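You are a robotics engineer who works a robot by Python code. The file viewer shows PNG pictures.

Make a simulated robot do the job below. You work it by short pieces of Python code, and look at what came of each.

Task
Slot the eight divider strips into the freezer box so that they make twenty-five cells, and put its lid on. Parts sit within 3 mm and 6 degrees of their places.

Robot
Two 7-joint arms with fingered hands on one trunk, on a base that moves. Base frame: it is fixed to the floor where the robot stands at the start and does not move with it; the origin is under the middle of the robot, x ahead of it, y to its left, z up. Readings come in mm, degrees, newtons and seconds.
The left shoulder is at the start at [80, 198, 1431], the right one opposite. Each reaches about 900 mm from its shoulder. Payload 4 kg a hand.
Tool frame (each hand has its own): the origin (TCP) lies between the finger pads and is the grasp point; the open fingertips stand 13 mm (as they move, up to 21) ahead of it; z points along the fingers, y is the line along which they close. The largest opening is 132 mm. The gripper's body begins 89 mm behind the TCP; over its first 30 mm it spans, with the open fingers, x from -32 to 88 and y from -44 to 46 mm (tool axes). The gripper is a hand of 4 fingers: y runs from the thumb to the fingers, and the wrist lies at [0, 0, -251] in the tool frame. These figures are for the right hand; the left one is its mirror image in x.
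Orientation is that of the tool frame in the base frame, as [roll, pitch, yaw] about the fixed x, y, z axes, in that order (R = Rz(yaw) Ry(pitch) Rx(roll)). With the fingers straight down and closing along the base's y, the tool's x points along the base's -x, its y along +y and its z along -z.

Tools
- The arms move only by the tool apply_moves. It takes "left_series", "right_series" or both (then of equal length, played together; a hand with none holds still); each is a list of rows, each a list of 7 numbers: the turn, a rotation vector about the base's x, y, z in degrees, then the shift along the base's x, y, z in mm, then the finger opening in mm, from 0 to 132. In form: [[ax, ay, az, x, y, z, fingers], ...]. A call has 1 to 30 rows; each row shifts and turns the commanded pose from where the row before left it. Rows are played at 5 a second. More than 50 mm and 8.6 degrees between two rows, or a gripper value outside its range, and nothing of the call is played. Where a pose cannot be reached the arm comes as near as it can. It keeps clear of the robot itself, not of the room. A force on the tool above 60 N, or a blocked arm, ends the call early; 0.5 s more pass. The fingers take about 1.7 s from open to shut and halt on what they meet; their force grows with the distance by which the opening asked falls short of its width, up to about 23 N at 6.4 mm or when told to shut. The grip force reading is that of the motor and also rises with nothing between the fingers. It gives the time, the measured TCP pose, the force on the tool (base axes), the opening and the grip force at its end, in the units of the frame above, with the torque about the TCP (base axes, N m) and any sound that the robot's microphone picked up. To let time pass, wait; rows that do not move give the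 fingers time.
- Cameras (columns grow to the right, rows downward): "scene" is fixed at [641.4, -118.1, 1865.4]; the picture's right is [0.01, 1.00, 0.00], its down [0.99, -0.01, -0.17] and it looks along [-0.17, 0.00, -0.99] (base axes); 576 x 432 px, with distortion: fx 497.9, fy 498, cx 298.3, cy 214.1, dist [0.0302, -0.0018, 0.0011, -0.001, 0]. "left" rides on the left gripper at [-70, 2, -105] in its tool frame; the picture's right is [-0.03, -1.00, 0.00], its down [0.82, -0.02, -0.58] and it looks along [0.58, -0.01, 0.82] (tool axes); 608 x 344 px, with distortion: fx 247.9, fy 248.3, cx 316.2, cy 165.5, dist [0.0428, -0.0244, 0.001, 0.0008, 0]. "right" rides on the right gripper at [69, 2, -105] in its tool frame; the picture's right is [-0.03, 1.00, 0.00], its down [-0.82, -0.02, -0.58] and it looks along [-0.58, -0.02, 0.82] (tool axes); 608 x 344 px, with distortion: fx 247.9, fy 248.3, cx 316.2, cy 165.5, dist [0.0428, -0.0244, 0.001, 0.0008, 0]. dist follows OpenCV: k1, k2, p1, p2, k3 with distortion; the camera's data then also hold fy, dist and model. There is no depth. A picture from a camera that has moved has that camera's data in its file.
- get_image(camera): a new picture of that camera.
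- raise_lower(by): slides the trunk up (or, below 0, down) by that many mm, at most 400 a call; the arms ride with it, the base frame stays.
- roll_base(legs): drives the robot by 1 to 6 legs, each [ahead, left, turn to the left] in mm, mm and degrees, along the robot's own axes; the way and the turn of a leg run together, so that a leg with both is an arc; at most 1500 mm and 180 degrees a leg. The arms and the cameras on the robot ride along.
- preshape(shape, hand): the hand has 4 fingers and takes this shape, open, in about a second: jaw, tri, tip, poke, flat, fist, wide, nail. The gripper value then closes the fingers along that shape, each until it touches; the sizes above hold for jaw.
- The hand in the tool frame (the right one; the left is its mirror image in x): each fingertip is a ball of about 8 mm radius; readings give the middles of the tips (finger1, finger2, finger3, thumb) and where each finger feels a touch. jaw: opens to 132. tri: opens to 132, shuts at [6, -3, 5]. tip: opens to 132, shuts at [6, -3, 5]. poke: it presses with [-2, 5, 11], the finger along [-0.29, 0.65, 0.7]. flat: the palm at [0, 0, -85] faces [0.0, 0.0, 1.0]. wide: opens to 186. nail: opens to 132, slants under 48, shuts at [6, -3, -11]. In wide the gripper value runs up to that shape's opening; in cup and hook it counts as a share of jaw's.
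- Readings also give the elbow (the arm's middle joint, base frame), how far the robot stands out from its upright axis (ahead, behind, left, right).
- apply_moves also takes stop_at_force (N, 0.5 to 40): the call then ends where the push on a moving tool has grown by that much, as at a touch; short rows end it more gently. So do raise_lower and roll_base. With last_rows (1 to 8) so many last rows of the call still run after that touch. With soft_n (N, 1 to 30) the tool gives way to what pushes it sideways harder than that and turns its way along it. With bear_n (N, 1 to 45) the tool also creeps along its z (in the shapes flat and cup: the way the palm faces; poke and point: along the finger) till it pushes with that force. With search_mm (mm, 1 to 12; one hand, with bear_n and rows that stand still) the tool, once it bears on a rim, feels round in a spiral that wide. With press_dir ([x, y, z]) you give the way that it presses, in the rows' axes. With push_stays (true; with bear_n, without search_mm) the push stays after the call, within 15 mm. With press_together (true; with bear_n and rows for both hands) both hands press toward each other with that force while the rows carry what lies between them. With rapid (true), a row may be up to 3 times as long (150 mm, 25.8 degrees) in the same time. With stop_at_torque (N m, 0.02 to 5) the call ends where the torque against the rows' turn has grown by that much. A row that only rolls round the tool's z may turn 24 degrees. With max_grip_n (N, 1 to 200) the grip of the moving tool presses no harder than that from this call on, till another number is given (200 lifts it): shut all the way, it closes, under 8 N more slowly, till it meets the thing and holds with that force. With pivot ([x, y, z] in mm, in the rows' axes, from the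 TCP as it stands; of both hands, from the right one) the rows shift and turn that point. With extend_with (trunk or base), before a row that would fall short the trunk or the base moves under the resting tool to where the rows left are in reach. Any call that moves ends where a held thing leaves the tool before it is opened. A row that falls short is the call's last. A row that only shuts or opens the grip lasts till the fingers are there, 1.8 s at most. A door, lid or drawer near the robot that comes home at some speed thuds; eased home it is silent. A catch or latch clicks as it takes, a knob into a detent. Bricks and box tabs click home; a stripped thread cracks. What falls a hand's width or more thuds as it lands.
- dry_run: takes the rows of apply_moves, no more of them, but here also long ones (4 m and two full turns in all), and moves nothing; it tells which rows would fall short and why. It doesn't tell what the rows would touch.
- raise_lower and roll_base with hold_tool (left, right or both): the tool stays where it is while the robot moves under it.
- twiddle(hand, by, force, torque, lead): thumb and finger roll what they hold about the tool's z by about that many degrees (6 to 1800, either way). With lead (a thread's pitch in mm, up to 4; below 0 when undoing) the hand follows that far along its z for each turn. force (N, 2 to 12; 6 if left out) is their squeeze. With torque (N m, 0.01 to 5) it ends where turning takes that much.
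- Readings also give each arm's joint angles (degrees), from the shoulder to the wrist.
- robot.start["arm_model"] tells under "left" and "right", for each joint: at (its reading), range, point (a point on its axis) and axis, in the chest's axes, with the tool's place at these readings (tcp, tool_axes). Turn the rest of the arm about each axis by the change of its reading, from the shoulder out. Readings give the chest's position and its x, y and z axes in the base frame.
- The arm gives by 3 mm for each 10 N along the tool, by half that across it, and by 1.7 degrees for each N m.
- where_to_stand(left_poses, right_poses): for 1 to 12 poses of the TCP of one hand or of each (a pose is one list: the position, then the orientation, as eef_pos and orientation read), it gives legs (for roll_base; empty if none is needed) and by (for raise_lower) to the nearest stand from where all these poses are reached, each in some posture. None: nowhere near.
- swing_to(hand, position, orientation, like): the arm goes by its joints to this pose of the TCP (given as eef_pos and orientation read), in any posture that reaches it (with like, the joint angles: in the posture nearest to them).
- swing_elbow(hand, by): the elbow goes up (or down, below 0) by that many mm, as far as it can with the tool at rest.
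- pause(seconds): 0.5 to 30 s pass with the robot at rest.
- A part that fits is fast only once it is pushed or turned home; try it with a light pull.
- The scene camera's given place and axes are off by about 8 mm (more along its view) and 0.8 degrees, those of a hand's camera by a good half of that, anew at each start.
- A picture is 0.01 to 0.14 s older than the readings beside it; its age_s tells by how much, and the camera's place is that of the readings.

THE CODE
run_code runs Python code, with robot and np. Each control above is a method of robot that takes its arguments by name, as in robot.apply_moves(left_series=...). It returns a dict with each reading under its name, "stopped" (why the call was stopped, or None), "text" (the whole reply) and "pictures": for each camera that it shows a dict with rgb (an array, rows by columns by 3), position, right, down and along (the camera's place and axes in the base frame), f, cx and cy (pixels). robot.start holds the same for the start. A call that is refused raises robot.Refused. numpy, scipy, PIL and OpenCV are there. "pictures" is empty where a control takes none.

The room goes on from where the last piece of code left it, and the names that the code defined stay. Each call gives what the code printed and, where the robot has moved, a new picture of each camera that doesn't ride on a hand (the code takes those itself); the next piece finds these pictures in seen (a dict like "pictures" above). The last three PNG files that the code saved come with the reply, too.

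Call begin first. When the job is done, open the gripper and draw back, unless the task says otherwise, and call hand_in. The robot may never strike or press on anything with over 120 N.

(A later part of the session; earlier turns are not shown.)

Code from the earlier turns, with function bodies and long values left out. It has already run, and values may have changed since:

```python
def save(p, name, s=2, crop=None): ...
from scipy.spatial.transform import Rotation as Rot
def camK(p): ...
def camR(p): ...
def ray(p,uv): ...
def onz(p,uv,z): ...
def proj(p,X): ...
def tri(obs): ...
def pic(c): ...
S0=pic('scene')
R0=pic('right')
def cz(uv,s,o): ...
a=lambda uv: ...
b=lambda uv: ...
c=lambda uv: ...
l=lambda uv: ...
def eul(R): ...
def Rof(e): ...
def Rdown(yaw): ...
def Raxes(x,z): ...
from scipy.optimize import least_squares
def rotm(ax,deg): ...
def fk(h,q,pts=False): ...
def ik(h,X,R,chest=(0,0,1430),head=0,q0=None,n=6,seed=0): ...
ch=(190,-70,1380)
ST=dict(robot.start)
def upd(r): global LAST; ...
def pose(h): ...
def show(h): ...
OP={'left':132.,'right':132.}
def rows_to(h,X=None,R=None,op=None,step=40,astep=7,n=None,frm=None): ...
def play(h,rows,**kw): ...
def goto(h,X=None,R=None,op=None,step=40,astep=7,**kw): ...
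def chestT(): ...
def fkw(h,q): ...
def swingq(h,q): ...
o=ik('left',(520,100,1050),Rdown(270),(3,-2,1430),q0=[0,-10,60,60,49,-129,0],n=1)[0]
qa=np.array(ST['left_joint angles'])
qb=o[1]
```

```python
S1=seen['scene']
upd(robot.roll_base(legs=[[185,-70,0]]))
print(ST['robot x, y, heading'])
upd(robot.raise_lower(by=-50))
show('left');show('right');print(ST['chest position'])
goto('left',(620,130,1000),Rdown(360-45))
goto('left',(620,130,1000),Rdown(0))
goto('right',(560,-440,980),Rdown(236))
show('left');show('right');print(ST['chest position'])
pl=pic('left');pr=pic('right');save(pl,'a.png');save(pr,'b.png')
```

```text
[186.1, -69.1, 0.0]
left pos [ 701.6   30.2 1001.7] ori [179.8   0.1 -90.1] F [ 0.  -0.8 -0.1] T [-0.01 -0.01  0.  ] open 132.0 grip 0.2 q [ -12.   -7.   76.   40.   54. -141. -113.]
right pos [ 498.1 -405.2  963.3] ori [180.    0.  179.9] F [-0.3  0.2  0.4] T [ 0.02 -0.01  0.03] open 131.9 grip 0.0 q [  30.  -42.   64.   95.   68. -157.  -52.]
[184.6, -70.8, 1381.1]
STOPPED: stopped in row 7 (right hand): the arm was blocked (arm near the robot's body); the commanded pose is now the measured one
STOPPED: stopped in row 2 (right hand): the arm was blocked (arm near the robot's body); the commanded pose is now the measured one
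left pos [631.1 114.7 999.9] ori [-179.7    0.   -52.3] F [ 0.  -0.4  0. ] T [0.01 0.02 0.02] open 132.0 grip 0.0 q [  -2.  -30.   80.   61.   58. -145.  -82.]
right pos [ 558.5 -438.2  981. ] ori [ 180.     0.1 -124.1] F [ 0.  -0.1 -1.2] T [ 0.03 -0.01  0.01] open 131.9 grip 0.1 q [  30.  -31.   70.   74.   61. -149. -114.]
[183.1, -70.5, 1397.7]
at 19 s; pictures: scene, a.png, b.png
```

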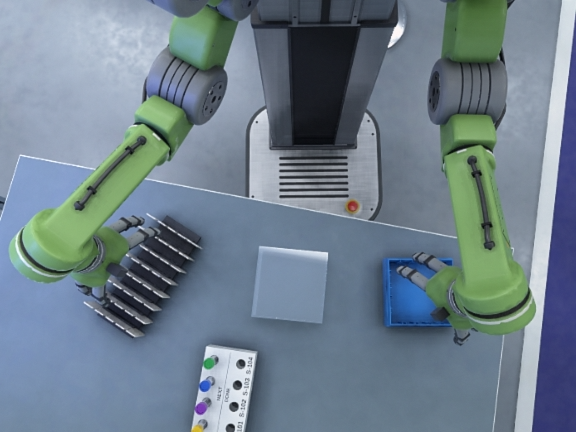

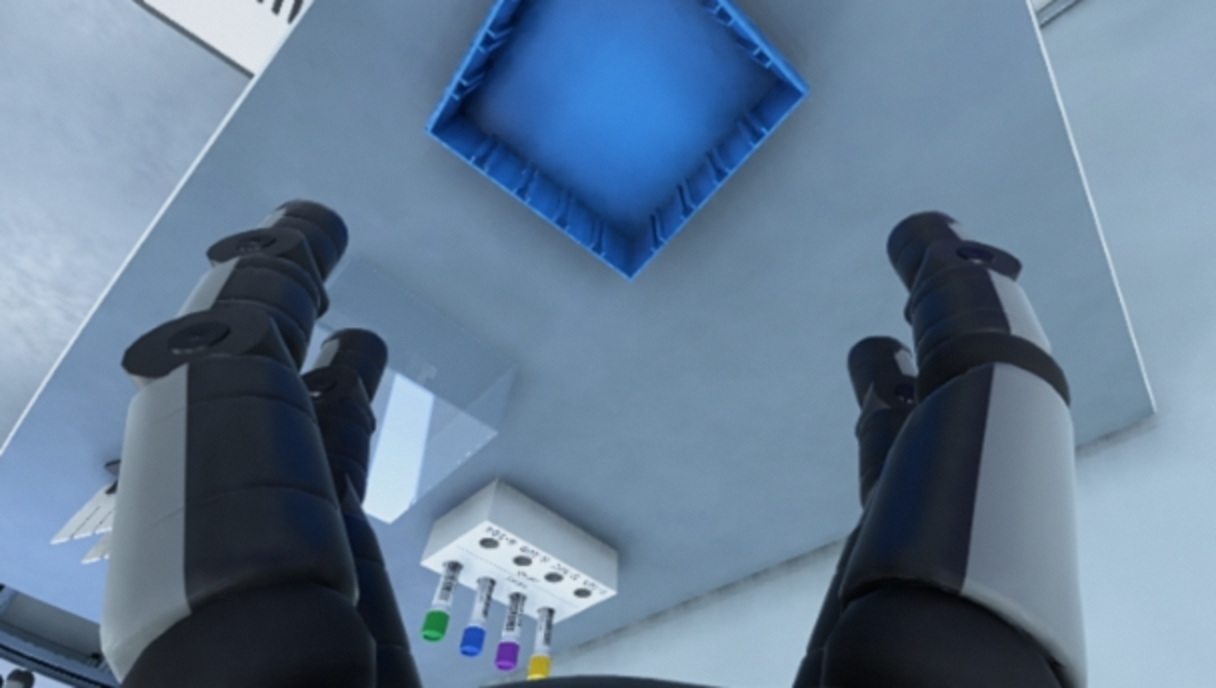

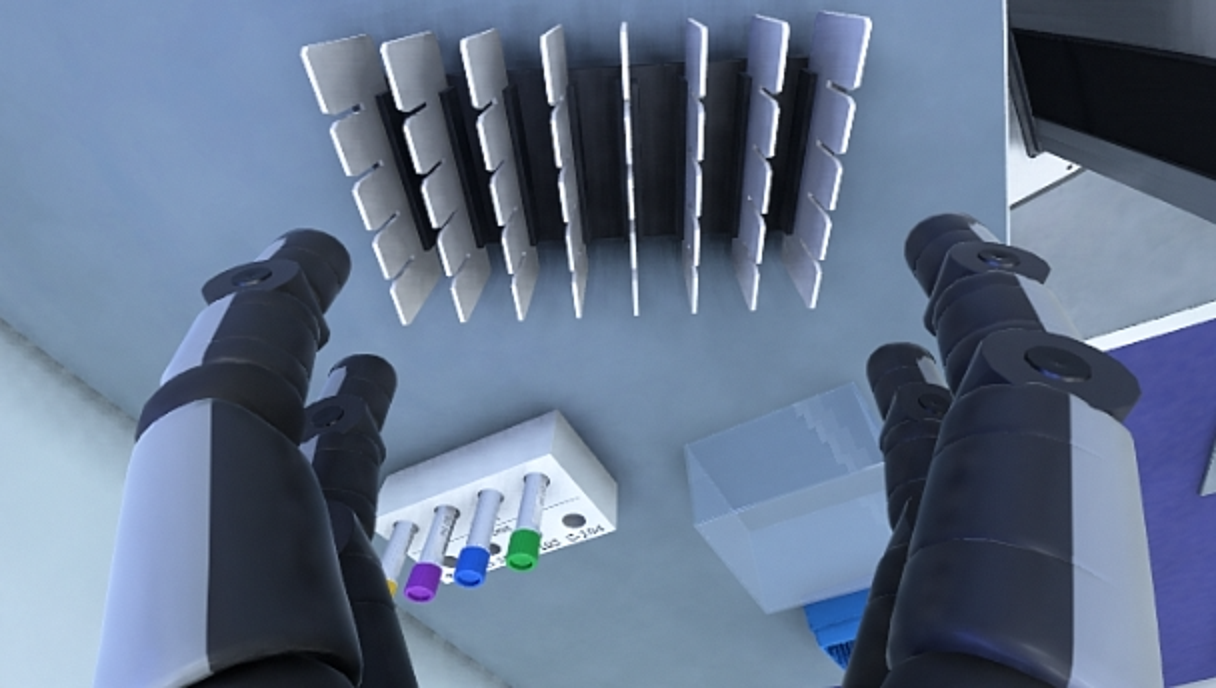

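```python
CO={'left':np.array([-70,2,-105.]),'right':np.array([69,2,-105.])}
VIEWS=[]
def snap(h,tag=''):
    p=pic(h);x,R=pose(h);p=dict(p);p['tcp']=x;p['R']=R;p['h']=h;p['tag']=tag;VIEWS.append(p);return p
def settle(h=None):
    return upd(robot.pause(seconds=0.5))
goto('left',(620,130,1000),Rdown(0))
goto('left',(610,130,900),Rdown(0));settle();show('left')
p=snap('left','box');save(p,'a.png',2.5)
goto('left',(530,130,910),Rdown(0));settle();show('left')
p=snap('left','box');save(p,'b.png',2.5)
```

```text
left pos [607.5 129.4 897.9] ori [-179.7    0.    -0.1] F [-0.4  0.   0. ] T [0.02 0.   0.02] open 132.0 grip 0.1 q [   0.  -34.   72.   61.   43. -124.  -47.]
left pos [531.7 130.2 910.9] ori [179.9   0.1  -0.2] F [-0.5  0.3  0.5] T [ 0.    0.   -0.01] open 132.0 grip 0.0 q [   1.  -54.   77.   77.   44. -124.  -47.]
at 24 s; pictures: scene, a.png, b.png
```

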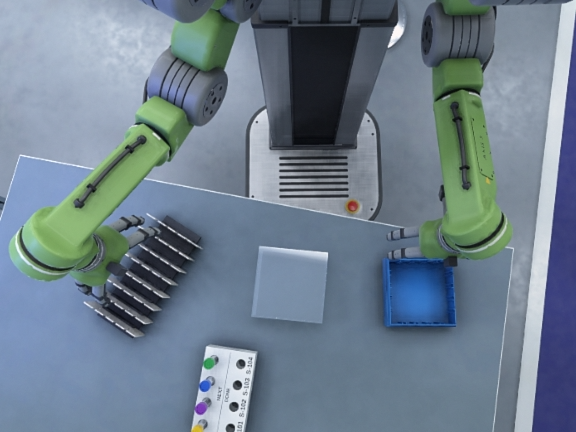

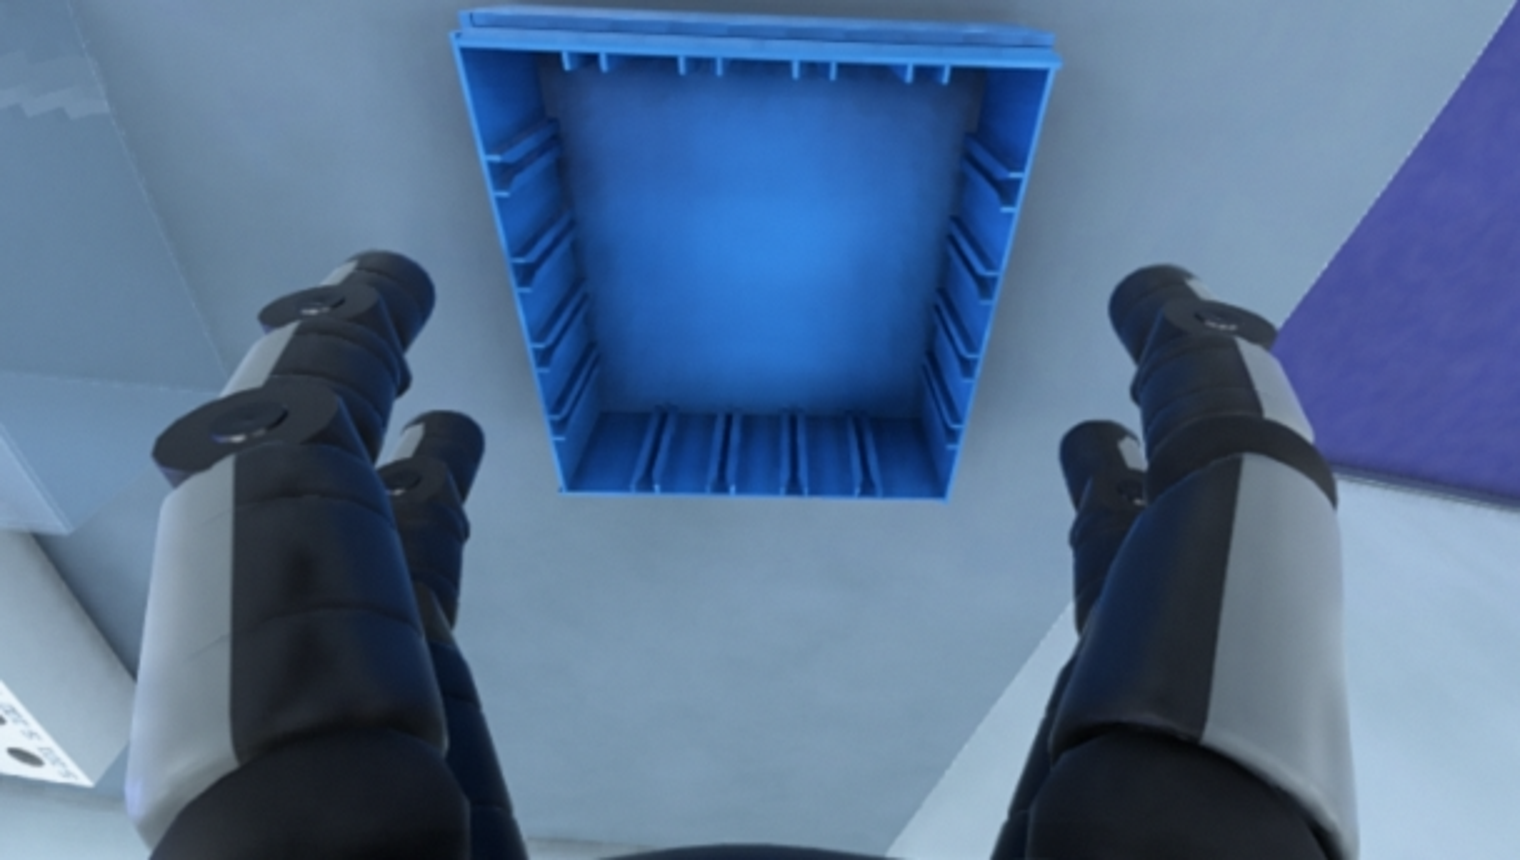

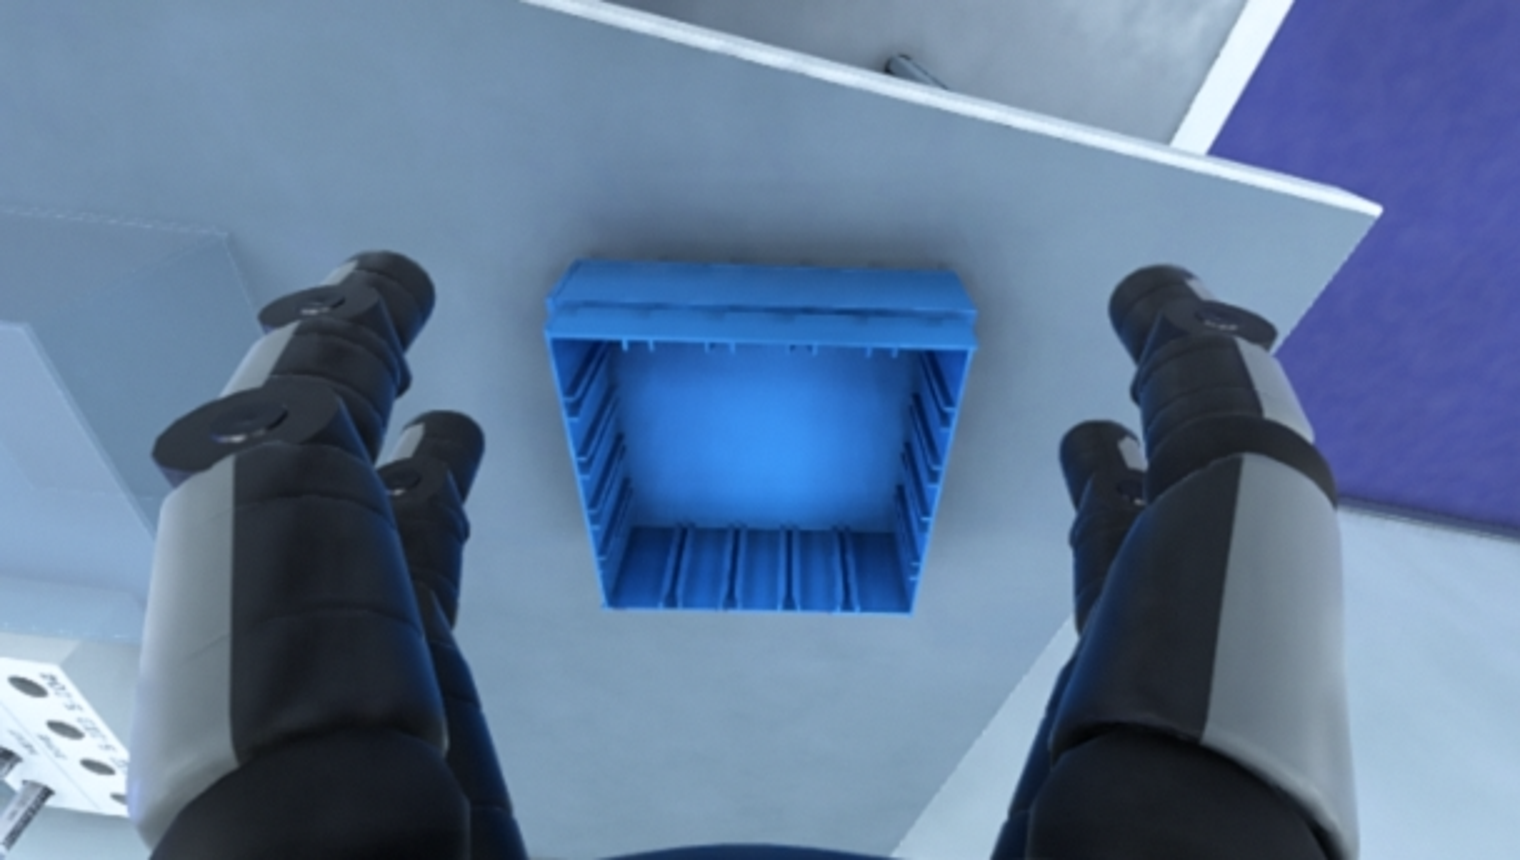

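```python
BC=np.array([622,130,845.])
def viewbox(h,yaw,back,z,tilt=0,roll=0):
    R=Rdown(yaw)
    look=R[:,0]*(1 if h=='left' else -1)
    R=R@rotm([0,1,0],tilt)@rotm([1,0,0],roll)
    X=BC-look*back;X[2]=z
    goto(h,X,R);settle()
    return snap(h,'box')
ims=[]
for yaw,back,z,t,ro in [(-45,20,930,0,0),(-85,30,915,0,0),(-20,40,960,0,0),(40,30,920,0,0),(90,20,905,0,0),(135,40,930,0,0),(175,30,915,0,0),(90,70,940,0,10),(0,20,940,-15,0)]:
    if yaw==0: goto('left',(600,130,960),Rdown(45))
    p=viewbox('left',yaw,back,z,t,ro);show('left');ims.append(p['rgb'])
    if LAST.get('stopped'):break
def sheet(ims,name,cols=3,s=1):
    ims=list(ims)
    while len(ims)%cols: ims.append(np.zeros_like(ims[0]))
    M=np.vstack([np.hstack(ims[i:i+cols]) for i in range(0,len(ims),cols)])
    save({'rgb':M},name,s)
sheet(ims,'a.png')
```

```text
left pos [608.2 144.9 930.6] ori [180.   -0.3 -44.7] F [-0.7  0.5  0.2] T [-0.01  0.04 -0.02] open 132.0 grip 0.1 q [   3.  -34.   72.   66.   50. -133.  -88.]
left pos [618.7 159.2 914.1] ori [179.5   0.2 -85. ] F [-0.6 -0.4  0.6] T [ 0.05 -0.01  0.  ] open 132.0 grip 0.1 q [   5.  -26.   62.   69.   50. -134. -130.]
left pos [586.  142.1 960.8] ori [-179.5   -0.1  -20.2] F [-0.6  0.1  0.8] T [ 0.04  0.   -0.02] open 132.0 grip 0.0 q [   3.  -44.   84.   67.   51. -136.  -62.]
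left pos [597.4 111.5 920.5] ori [-179.8    0.3   40.1] F [ 0.1 -0.2  0.4] T [0.01 0.   0.01] open 132.0 grip 0.0 q [  -2.  -43.   87.   54.   42. -122.   -5.]
left pos [623.1 110.  905.2] ori [179.8  -0.2  89.9] F [0.  0.2 0.5] T [ 0.01 -0.01 -0.03] open 132.0 grip 0.1 q [  -3.  -37.   88.   44.   38. -116.   41.]
left pos [651.1 101.3 928.5] ori [-179.8    0.   135. ] F [-0.3  0.5 -0.7] T [-0.02  0.01  0.02] open 132.0 grip 0.1 q [  -4.  -30.   90.   38.   42. -121.   90.]
left pos [651.2 126.5 916.3] ori [179.9   0.3 175.1] F [-0.2 -0.2 -0.3] T [ 0.01  0.03 -0.01] open 132.0 grip 0.0 q [   0.  -30.   90.   37.   40. -119.  126.]
left pos [621.1  60.1 939.6] ori [-170.    -0.4   90. ] F [-0.3  0.4  0.1] T [-0.01 -0.02  0.  ] open 132.0 grip 0.1 q [ -10.  -24.   89.   35.   57. -142.   66.]
left pos [603.6 132.1 941.2] ori [179.8  15.2  -0.1] F [ 0.1 -0.4  0.1] T [ 0.   -0.03 -0.02] open 132.0 grip 0.0 q [   1.  -22.   83.   41.   70. -159.  -21.]
at 49 s; pictures: scene, a.png
```

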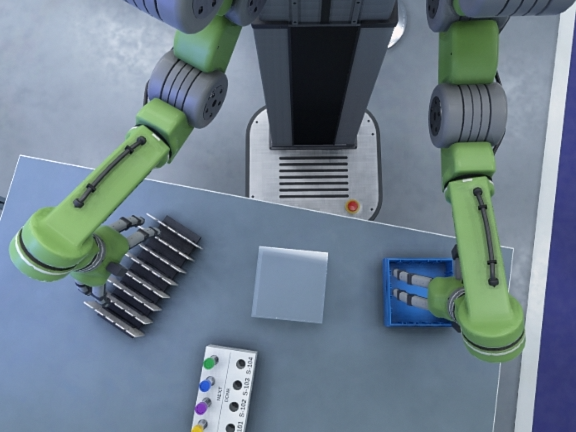

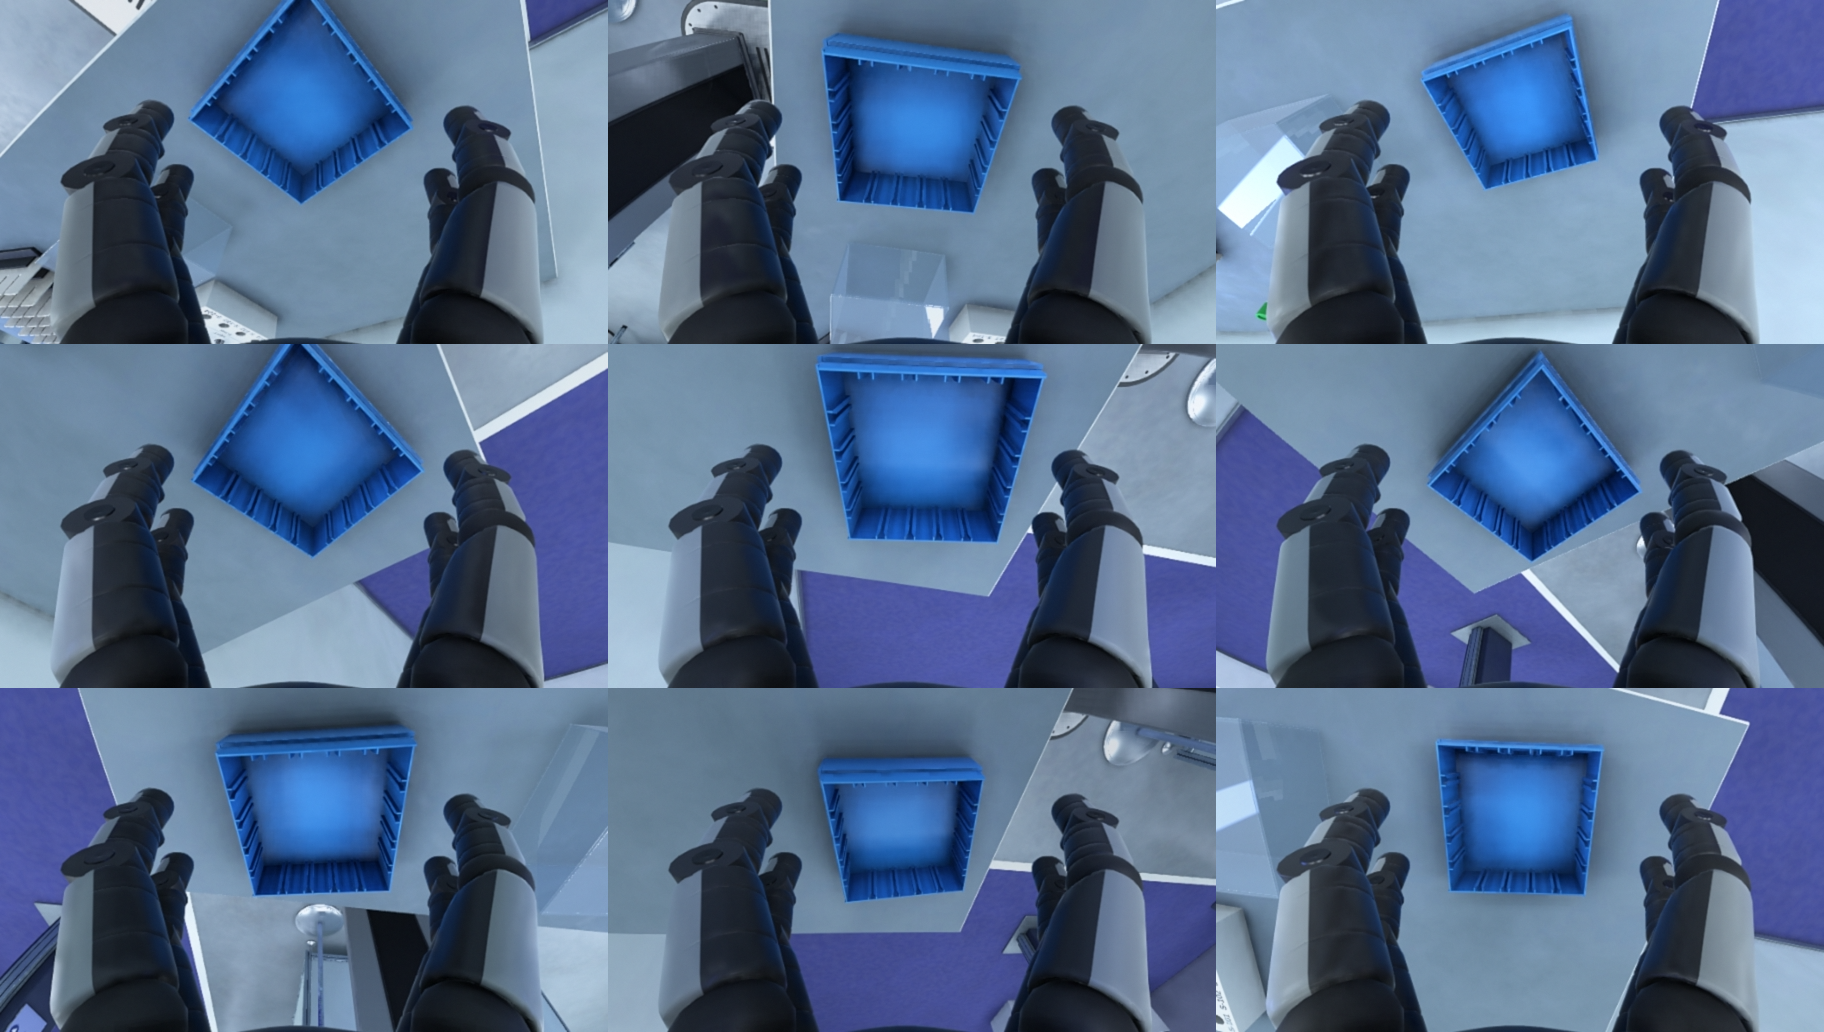

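```python
from scipy.ndimage import map_coordinates, gaussian_filter
CAL={'left':np.zeros(6),'right':np.zeros(6),'scene':np.zeros(6)}
def cc(p,cal=None):
    cal=CAL[p.get('h','scene')] if cal is None else cal
    R=camR(p);q=dict(p)
    q['position']=np.array(p['position'])+cal[3:6]@R
    R2=Rot.from_rotvec(np.radians(cal[:3])).as_matrix()@R
    q['right'],q['down'],q['along']=R2
    return q
def boxpts(B,loc):
    loc=np.array(loc,float).reshape(-1,3)
    return loc@rotm([0,0,1],B[3]).T+np.array(B[:3])
def rim_samples(B,cam,n=24,a=None):
    a=B[4] if a is None else a
    out=[]
    for k in range(4):
        nrm=rotm([0,0,1],90*k)@[1,0,0];tan=rotm([0,0,1],90*k)@[0,1,0]
        cl=rotm([0,0,1],-B[3])@(cam-np.array(B[:3]))
        if cl@nrm>a-10: continue
        for t in np.linspace(-.9,.9,n): out.append((k,t))
    return out
def rim_xyz(B,kt):
    kt=np.array(kt);ang=np.radians(90*kt[:,0]);nrm=np.c_[np.cos(ang),np.sin(ang),0*ang];tan=np.c_[-np.sin(ang),np.cos(ang),0*ang]
    return boxpts(B,B[4]*(nrm+tan*kt[:,1:2])),boxpts(B,B[4]*(nrm+tan*(kt[:,1:2]+.01))),boxpts(B,B[4]*(nrm*1.01+tan*kt[:,1:2]))
def find_rim(p,B,w=8):
    q=cc(p);kt=rim_samples(B,q['position'])
    X,X2,X3=rim_xyz(B,kt);u=proj(q,X);u2=proj(q,X2);u3=proj(q,X3)
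    t=u2-u;t/=np.linalg.norm(t,axis=1)[:,None];n=np.c_[-t[:,1],t[:,0]];n*=np.sign(((u3-u)*n).sum(1))[:,None]
    im=p['rgb'].astype(float);F=im[...,2]-im[...,0];H,W=F.shape
    s=np.arange(-w,w+.01,.25);res=[]
    for i in range(len(kt)):
        if not(w+3<u[i,0]<W-w-3 and w+3<u[i,1]<H-w-3):continue
        prof=0;br=0
        for d in(-1,0,1):
            P=u[i]+s[:,None]*n[i]+d*t[i];prof=prof+map_coordinates(F,[P[:,1],P[:,0]],order=1)/3;br=br+map_coordinates(im[...,1],[P[:,1],P[:,0]],order=1)/3
        g=-np.gradient(gaussian_filter(prof,2));j=np.argmax(g)
        if j<8 or j>len(s)-11: continue
        if prof[j-8:j].max()-prof[j+10]<55 or prof[j+10]>70 or br[j+10]<110: continue
        dj=.5*(g[j-1]-g[j+1])/(g[j-1]-2*g[j]+g[j+1])
        res.append((kt[i][0],kt[i][1],*(u[i]+(s[j]+dj*.25)*n[i]),*n[i]))
    return np.array(res).reshape(-1,6)
def rim_res(p,B,m,cal=None):
    u=proj(cc(p,cal),rim_xyz(B,m[:,:2])[0]);return ((u-m[:,2:4])*m[:,4:6]).sum(1)
V=[v for v in VIEWS if v['h']=='left']
v=V[0];cs=[cz(u,2.5,(0,0)) for u in[(452,35),(1060,60),(949,501),(558,491)]];cs2=[cz(u,2.5,(0,0)) for u in[(546,332),(978,346),(913,614),(601,606)]]
for u,u2 in zip(cs,cs2): print(tri([(V[0],u),(V[1],u2)]))
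```

```text
(array([551.84,  55.73, 846.67]), [array([ 0.6 , -0.04]), array([-0.41,  0.08])])
(array([554.11, 188.01, 845.25]), [array([0.43, 0.05]), array([-0.3 , -0.07])])
(array([692.26, 187.68, 839.65]), [array([-0.1 , -0.04]), array([0.08, 0.04])])
(array([686.18,  50.8 , 842.89]), [array([ 0.64, -0.23]), array([-0.5 ,  0.21])])
at 49 s; pictures: none, as the robot has not moved
```

```python
B=np.array([620,121,845,-1,66.5])
def fitcal(V,B,h,ws=(12,6,4),fitc=True,fita=True):
    for w in ws:
        M=[find_rim(p,B,w) for p in V]
        def f(x):
            Bx=x[:5].copy()
            if not fita: Bx[4]=B[4]
            c_=x[5:] if fitc else CAL[h]
            return np.r_[np.concatenate([rim_res(p,Bx,m,c_) for p,m in zip(V,M) if len(m)]),x[5:8]/.5,x[8:]/4,(x[4]-B[4])*.01]
        s=least_squares(f,np.r_[B,CAL[h]],loss='soft_l1',f_scale=.5)
        a_=B[4];B=s.x[:5].copy()
        if not fita:B[4]=a_
        if fitc: CAL[h]=s.x[5:]
    print(B,CAL[h],[ (len(m),round(float(np.sqrt(np.mean(rim_res(p,B,m)**2))),2)) for p,m in zip(V,M) if len(m)])
    return B,M
B,M=fitcal(V,B,'left')
for p,m in zip(V,M):
    s=least_squares(lambda x:rim_res(p,np.r_[x,B[4]],m),B[:4],loss='soft_l1',f_scale=.3);print(s.x-B[:4],np.sqrt(np.mean(s.fun**2)).round(2))
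```

```text
[617.09 123.56 851.76  -1.01  66.94] [ 0.29 -0.26 -0.51  2.95  0.79 -8.01] [(59, 0.39), (72, 0.43), (48, 0.29), (56, 1.09), (51, 0.44), (48, 1.02), (56, 0.8), (35, 1.36), (54, 0.23), (49, 0.59), (38, 0.53)]
[ 0.32  0.27 -0.02 -0.03] 0.15
[ 1.14  0.29 -0.78  0.07] 0.16
[-7.26  7.9  10.4  -0.03] 0.14
[-0.97 -1.5  -0.14  0.08] 0.13
[-1.39  1.28  2.55 -0.14] 0.13
[ 71.26  60.93 -87.93   0.04] 0.14
[ 0.25 -2.04  0.69  0.14] 0.16
[ 30.49 -31.31  38.52   0.07] 0.09
[ 0.11 -0.18  0.31 -0.01] 0.14
[ 0.29 -0.3  -0.71  0.08] 0.13
[-0.12 -0.7  -0.41 -0.05] 0.13
at 49 s; pictures: none, as the robot has not moved
```

```python
goto('left',(600,400,980),Rdown(0));show('left')
RC=np.array([586,-438,860.])
ims=[]
def viewat(h,C,yaw,back,z,tilt=0,roll=0,tag='',side=0):
    R=Rdown(yaw)
    look=R[:,0]*(1 if h=='left' else -1)
    X=np.array(C,float)-look*back+R[:,1]*side;X[2]=z
    R=R@rotm([0,1,0],tilt)@rotm([1,0,0],roll)
    goto(h,X,R);settle()
    return snap(h,tag)
for yaw,back,z,t,ro,sd in [(236,20,930,0,0,0),(236,20,915,0,0,60),(236,20,915,0,0,-60),(200,60,930,0,0,0),(146,110,920,0,0,0)]:
    p=viewat('right',RC,yaw,back,z,t,ro,'rack',sd);show('right');ims.append(p['rgb'])
    if LAST.get('stopped'):break
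goto('right',(560,-300,980),Rdown(180))
p=viewat('right',(600,-125,850),180,70,960,tag='lid');ims.append(p['rgb']);show('right')
sheet(ims,'a.png',2,1.4)
```

```text
left pos [598.5 397.7 980.9] ori [-180.     0.2    0.1] F [ 0.4  0.3 -0.3] T [-0.01  0.01 -0.01] open 132.0 grip 0.0 q [  39.  -11.   74.   48.   56. -142.  -73.]
right pos [ 573.7 -456.4  930.7] ori [ 180.    -0.3 -124.1] F [0.1 1.  0. ] T [-0.04 -0.04  0.  ] open 131.9 grip 0.2 q [  31.  -27.   68.   67.   53. -139. -124.]
right pos [ 524.3 -419.7  916. ] ori [ 179.9    0.1 -123.6] F [1.2 0.4 0.5] T [-0.02  0.02  0.  ] open 131.9 grip 0.1 q [  30.  -41.   68.   79.   52. -136. -125.]
right pos [ 625.1 -489.5  914.6] ori [ 179.9    0.  -124. ] F [-0.1  0.2 -0.4] T [-0.03  0.02  0.  ] open 131.9 grip 0.0 q [  32.  -10.   59.   56.   49. -132. -129.]
right pos [ 529.1 -458.7  930.8] ori [-179.7    0.3 -160.2] F [-0.3  0.6  0. ] T [ 0.01 -0.01  0.01] open 131.9 grip 0.1 q [  36.  -39.   75.   70.   50. -134.  -96.]
STOPPED: stopped in row 4 (right hand): the arm was blocked (arm near the robot's body); the commanded pose is now the measured one
right pos [ 522.3 -441.3  930.7] ori [-179.8    0.2 -171.8] F [-0.2  0.3  0.4] T [ 0.03  0.02 -0.02] open 131.9 grip 0.0 q [  34.  -41.   74.   77.   55. -142.  -77.]
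STOPPED: stopped in row 2 (right hand): the arm was blocked (arm near the robot's body); the commanded pose is now the measured one
STOPPED: stopped in row 1 (right hand): the arm was blocked (arm near the robot's body); the commanded pose is now the measured one
right pos [ 522.4 -441.1  930.4] ori [-179.8    0.2 -171.8] F [-1.4 -0.5  0.4] T [-0.01 -0.02 -0.01] open 131.9 grip 0.1 q [  34.  -41.   74.   77.   55. -141.  -77.]
at 64 s; pictures: scene, a.png
```

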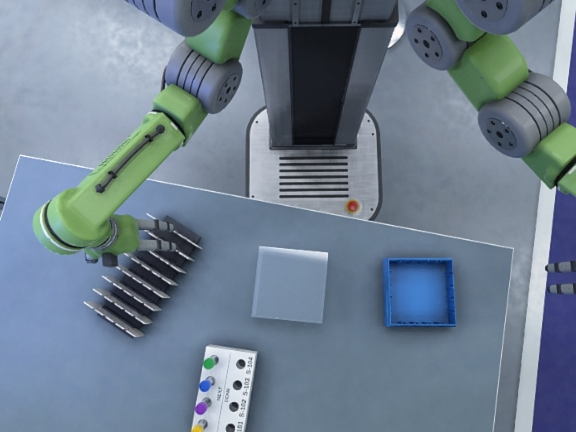

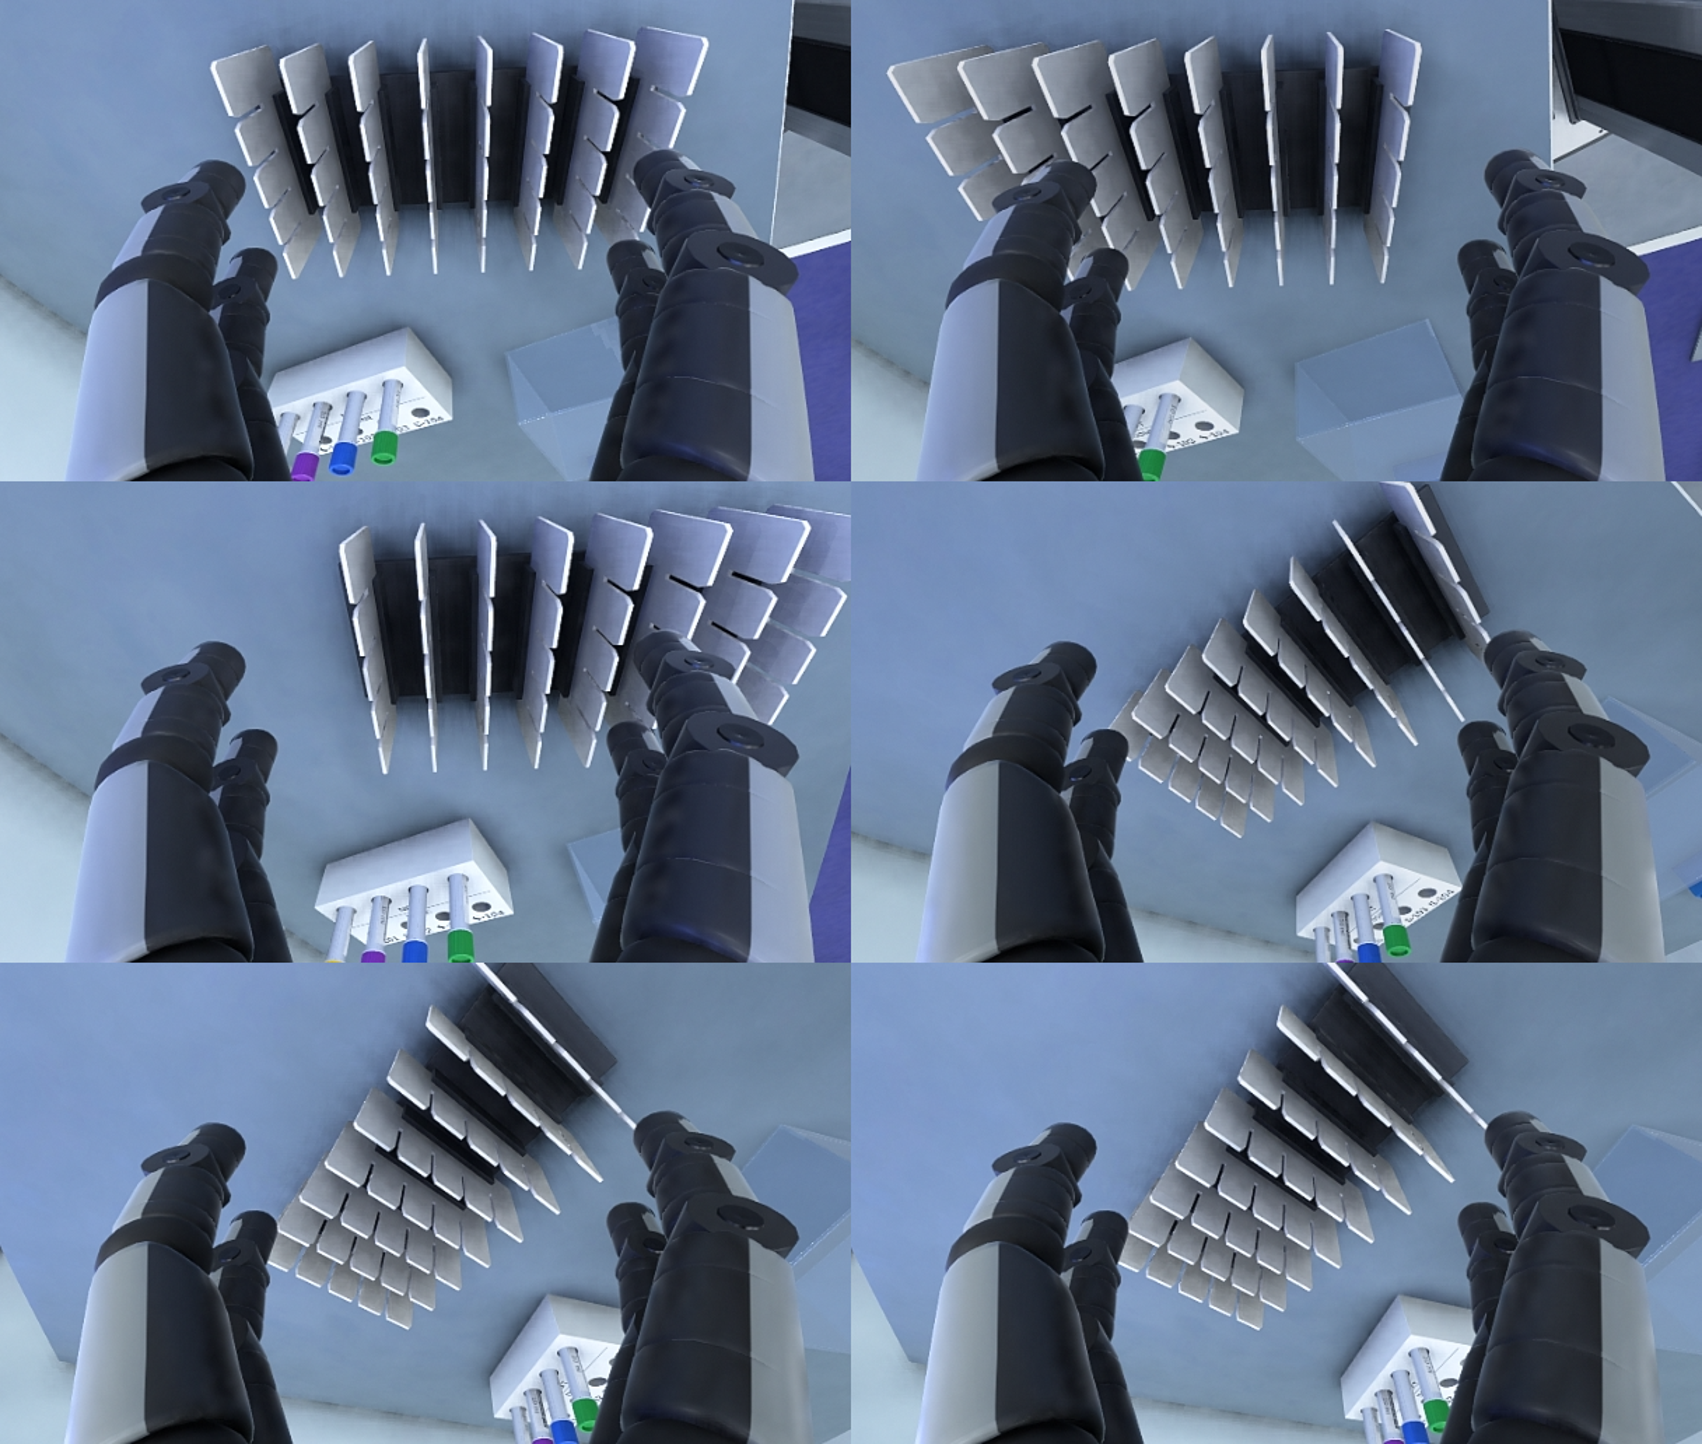

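```python
print(LAST['text'])
print(robot.dry_run(right_series=rows_to('right',(620,-460,950)))['text'])
print(fk('right',ST['right_joint angles'],True)[2])
```

```text
time: 64.4
left_eef_pos: [600.6, 398.7, 979.2]
left_orientation: [-180.0, 0.2, 0.1]
left_wrist_force: [0.0, -0.4, -0.4]
left_mean force: [-0.16, -0.17, -0.12]
left_ft_torque: [0.0, -0.02, -0.01]
left_opening: 132.0
left_finger_force: 0.0
left_shape: jaw
left_fingertips: [[-17.8, 73.4, 4.6], [18.0, 74.2, 5.4], [17.8, -74.3, 5.6], [-17.7, -74.4, 4.7]]
left_joint angles: [38.9, -12.5, 79.4, 43.0, 55.4, -142.0, -73.4]
left_elbow: [364.6, 210.3, 1162.7]
right_eef_pos: [522.4, -441.1, 930.4]
right_orientation: [-179.8, 0.2, -171.8]
right_wrist_force: [-1.4, -0.5, 0.4]
right_mean force: [-0.13, -0.01, -0.29]
right_ft_torque: [-0.01, -0.02, -0.01]
right_opening: 131.9
right_finger_force: 0.1
right_shape: jaw
right_fingertips: [[18.5, 74.2, 4.3], [-17.8, 74.4, 4.7], [-18.0, -74.2, 5.2], [18.4, -73.4, 4.8]]
right_joint angles: [33.6, -41.0, 73.9, 77.0, 54.9, -141.3, -77.1]
right_elbow: [270.1, -272.8, 1110.2]
trunk travel left (down, up): [-768.0, 72.0]
robot x, y, heading: [185.9, -69.0, 0.0]
stands out: [469.0, 275.0, 552.0, 455.0]
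chest position: [183.9, -69.3, 1358.3]
chest axes: [[1.0, -0.0014, -0.0013], [0.0014, 1.0, -0.0004], [0.0013, 0.0004, 1.0]]
stops so far: 5
every row is in reach
right fingertips at the last pose, as now bent (base frame): [[592.0, -388.0, 943.0], [628.0, -383.0, 943.0], [649.0, -530.0, 943.0], [613.0, -535.0, 943.0]]
[array([  77.4, -196.3,  100.5]), array([  77.6, -196.4,    0.4]), array([ -14.03, -135.48, -126.51]), array([  87.4 , -202.81, -247.75]), array([ 174.07, -260.36, -248.23]), array([ 336.54, -368.23, -177.21]), array([ 336.94, -368.58, -247.21])]
at 64 s; pictures: scene
```

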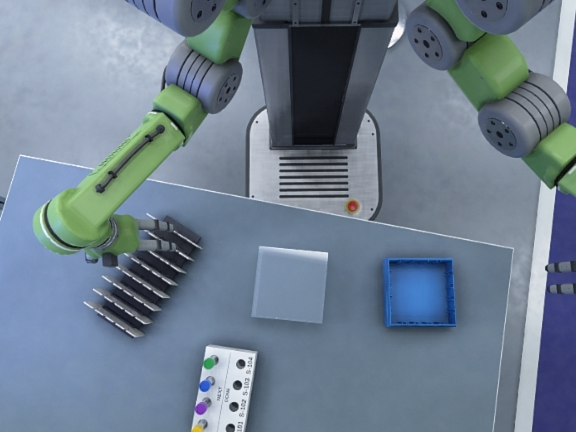

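```python
VIEWS.pop()
goto('right',(620,-460,950));show('right')
if not LAST.get('stopped'):
    goto('right',(640,-350,990),Rdown(215));show('right')
    goto('right',(630,-210,980),Rdown(260));settle();show('right');print(ST['chest position'])
    p=snap('right','lid');save(p,'a.png',2.5)
```

```text
right pos [ 620.8 -459.7  950.1] ori [-180.    -0.1 -171.6] F [-1.4 -0.1 -0.1] T [0.02 0.01 0.02] open 131.9 grip 0.0 q [  28.  -18.   73.   55.   55. -142.  -71.]
right pos [ 642.1 -348.6  986. ] ori [-179.6    0.3 -144.9] F [0.4 0.3 0.2] T [-0.02  0.   -0.02] open 131.9 grip 0.2 q [  12.  -25.   83.   56.   62. -150.  -76.]
right pos [ 626.7 -210.8  981. ] ori [ 179.7    0.1 -100.4] F [ 0.4  0.1 -0.6] T [-0.02 -0.01  0.01] open 131.9 grip 0.0 q [  -9.  -29.   82.   60.   61. -149. -100.]
[184.0, -69.7, 1367.4]
at 70 s; pictures: scene, a.png
```

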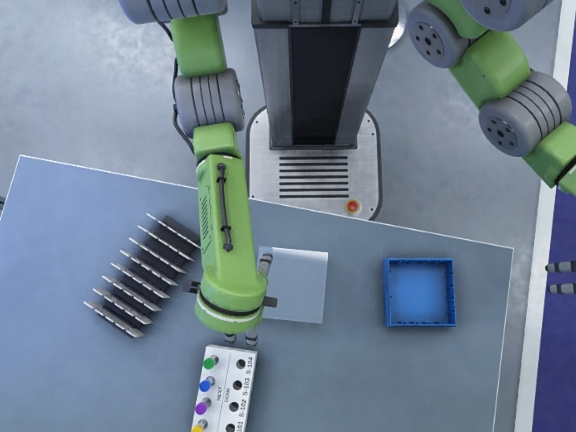

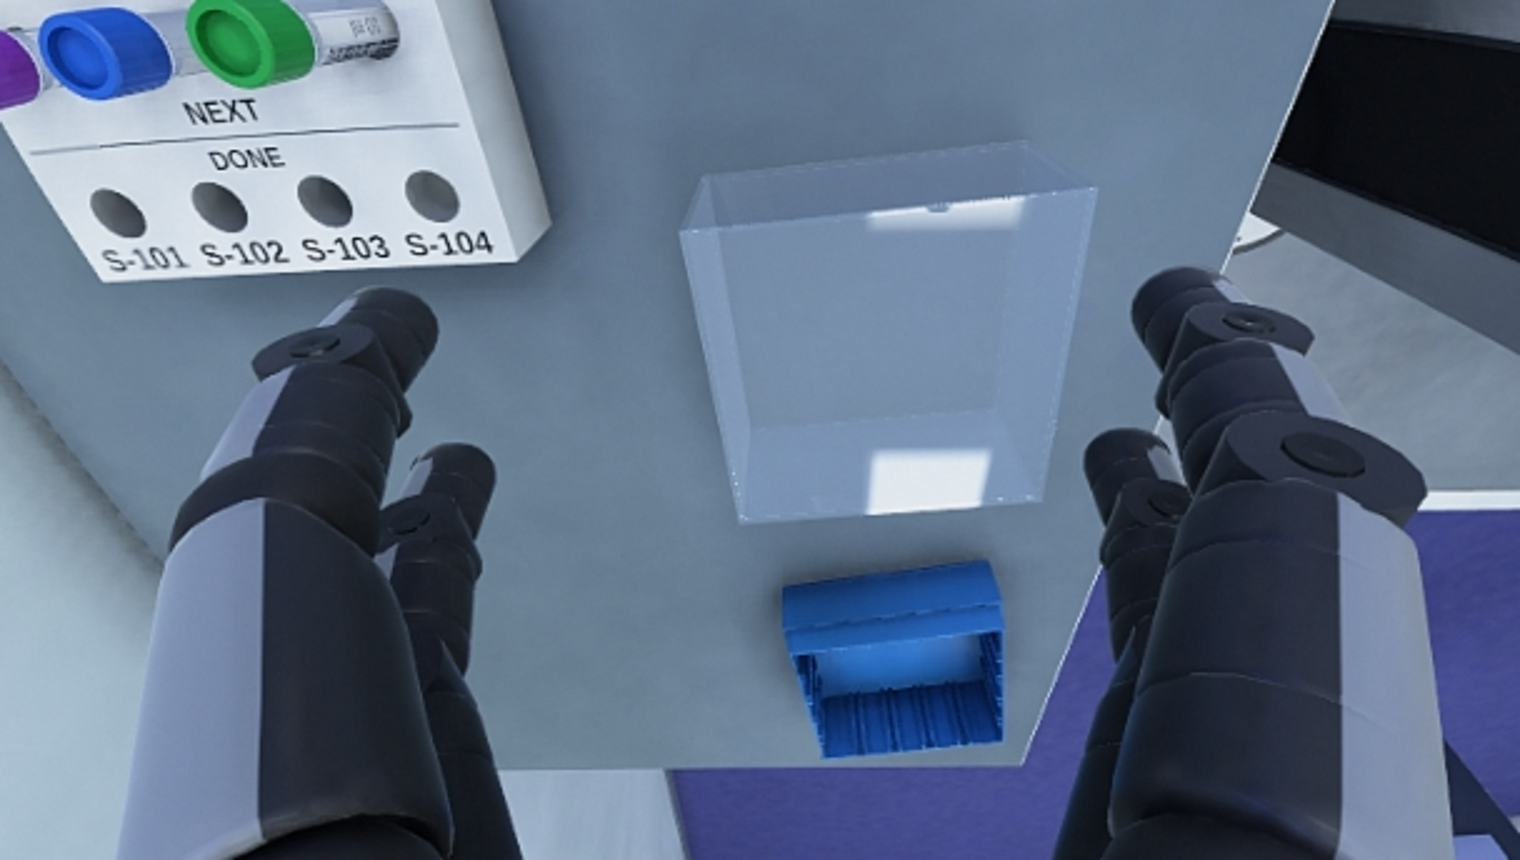

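```python
BC=np.array([617,123,845.])
ims=[]
goto('right',(620,0,980),Rdown(270))
for yaw,back,z,t,ro in [(270,60,960,0,0),(270,20,905,0,0),(315,30,920,0,0),(225,30,920,0,0),(180,20,905,0,0),(135,30,925,0,0),(95,10,925,0,0),(180,40,930,10,0),(270,20,930,15,0),(270,80,920,-10,0)]:
    if yaw==270 and t==15: goto('right',(600,110,950),Rdown(225))
    p=viewat('right',BC,yaw,back,z,t,ro,'box');show('right');ims.append(p['rgb'])
    if ST['stopped']:break
sheet(ims,'a.png')
VR=[v for v in VIEWS if v['h']=='right' and v['tag']=='box']
BL=B.copy()
BR,M=fitcal(VR,B,'right')
```

```text
right pos [616.   63.4 959.5] ori [180.   0. -90.] F [-0.6  0.2  0.2] T [0.02 0.02 0.03] open 131.9 grip 0.0 q [ -43.    3.   64.   38.   49. -133.  -88.]
right pos [617.2 102.5 905.3] ori [180.   0. -90.] F [ 0.7 -0.4 -0.4] T [ 0.    0.01 -0.04] open 131.9 grip 0.0 q [ -46.   12.   51.   32.   40. -118.  -94.]
right pos [639.1  98.8 919.4] ori [179.9   0.4 -44.9] F [-0.6  0.4  0.5] T [-0.01 -0.01 -0.01] open 131.9 grip 0.1 q [ -44.   18.   45.   36.   42. -122. -139.]
right pos [596.6 104.  921.3] ori [-179.6   -0.2 -135. ] F [-0.1  0.1  0.5] T [ 0.01  0.03 -0.04] open 131.9 grip 0.1 q [ -48.    7.   63.   26.   40. -118.  -47.]
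right pos [595.8 121.6 903.4] ori [179.9  -0.1 179.9] F [-0.1 -0.7  0.6] T [-0.01 -0.01  0.  ] open 131.9 grip 0.0 q [ -49.   12.   62.   17.   36. -110.   -5.]
right pos [597.5 144.3 925. ] ori [180.    0.1 134.8] F [-1.2 -0.4  0.5] T [-0.02 -0.01  0.02] open 131.9 grip 0.1 q [ -51.   18.   61.   14.   37. -114.   44.]
right pos [615.7 133.4 925.5] ori [179.9   0.2  95.2] F [0.2 0.6 0.2] T [ 0.04 -0.01  0.  ] open 131.9 grip 0.1 q [ -49.   20.   63.    7.   35. -110.   79.]
right pos [576.9 121.6 927.8] ori [-180.   -10.2 -180. ] F [0.2 0.2 0.1] T [ 0.04 -0.02  0.  ] open 131.9 grip 0.0 q [ -47.   17.   61.   15.   51. -124.    1.]
right pos [616.4 101.4 929.1] ori [179.9 -15.2 -90.1] F [0.2 0.5 0. ] T [ 0.03 -0.01 -0.03] open 131.9 grip 0.0 q [ -51.   29.   41.   24.   40. -134.  -81.]
right pos [619.   44.3 917.6] ori [-179.8   10.1  -89.9] F [ 0.4 -0.8 -0.4] T [-0.02  0.03  0.01] open 131.9 grip 0.1 q [ -37.   -6.   60.   52.   50. -123.  -99.]
[617.22 123.87 846.07  -1.34  66.61] [-0.39  0.11 -0.41  2.31 -4.75  2.05] [(57, 0.43), (56, 0.24), (43, 0.43), (48, 0.45), (42, 0.61), (38, 0.27), (52, 0.2), (32, 0.63), (47, 0.99), (60, 0.24)]
at 96 s; pictures: scene, a.png
```

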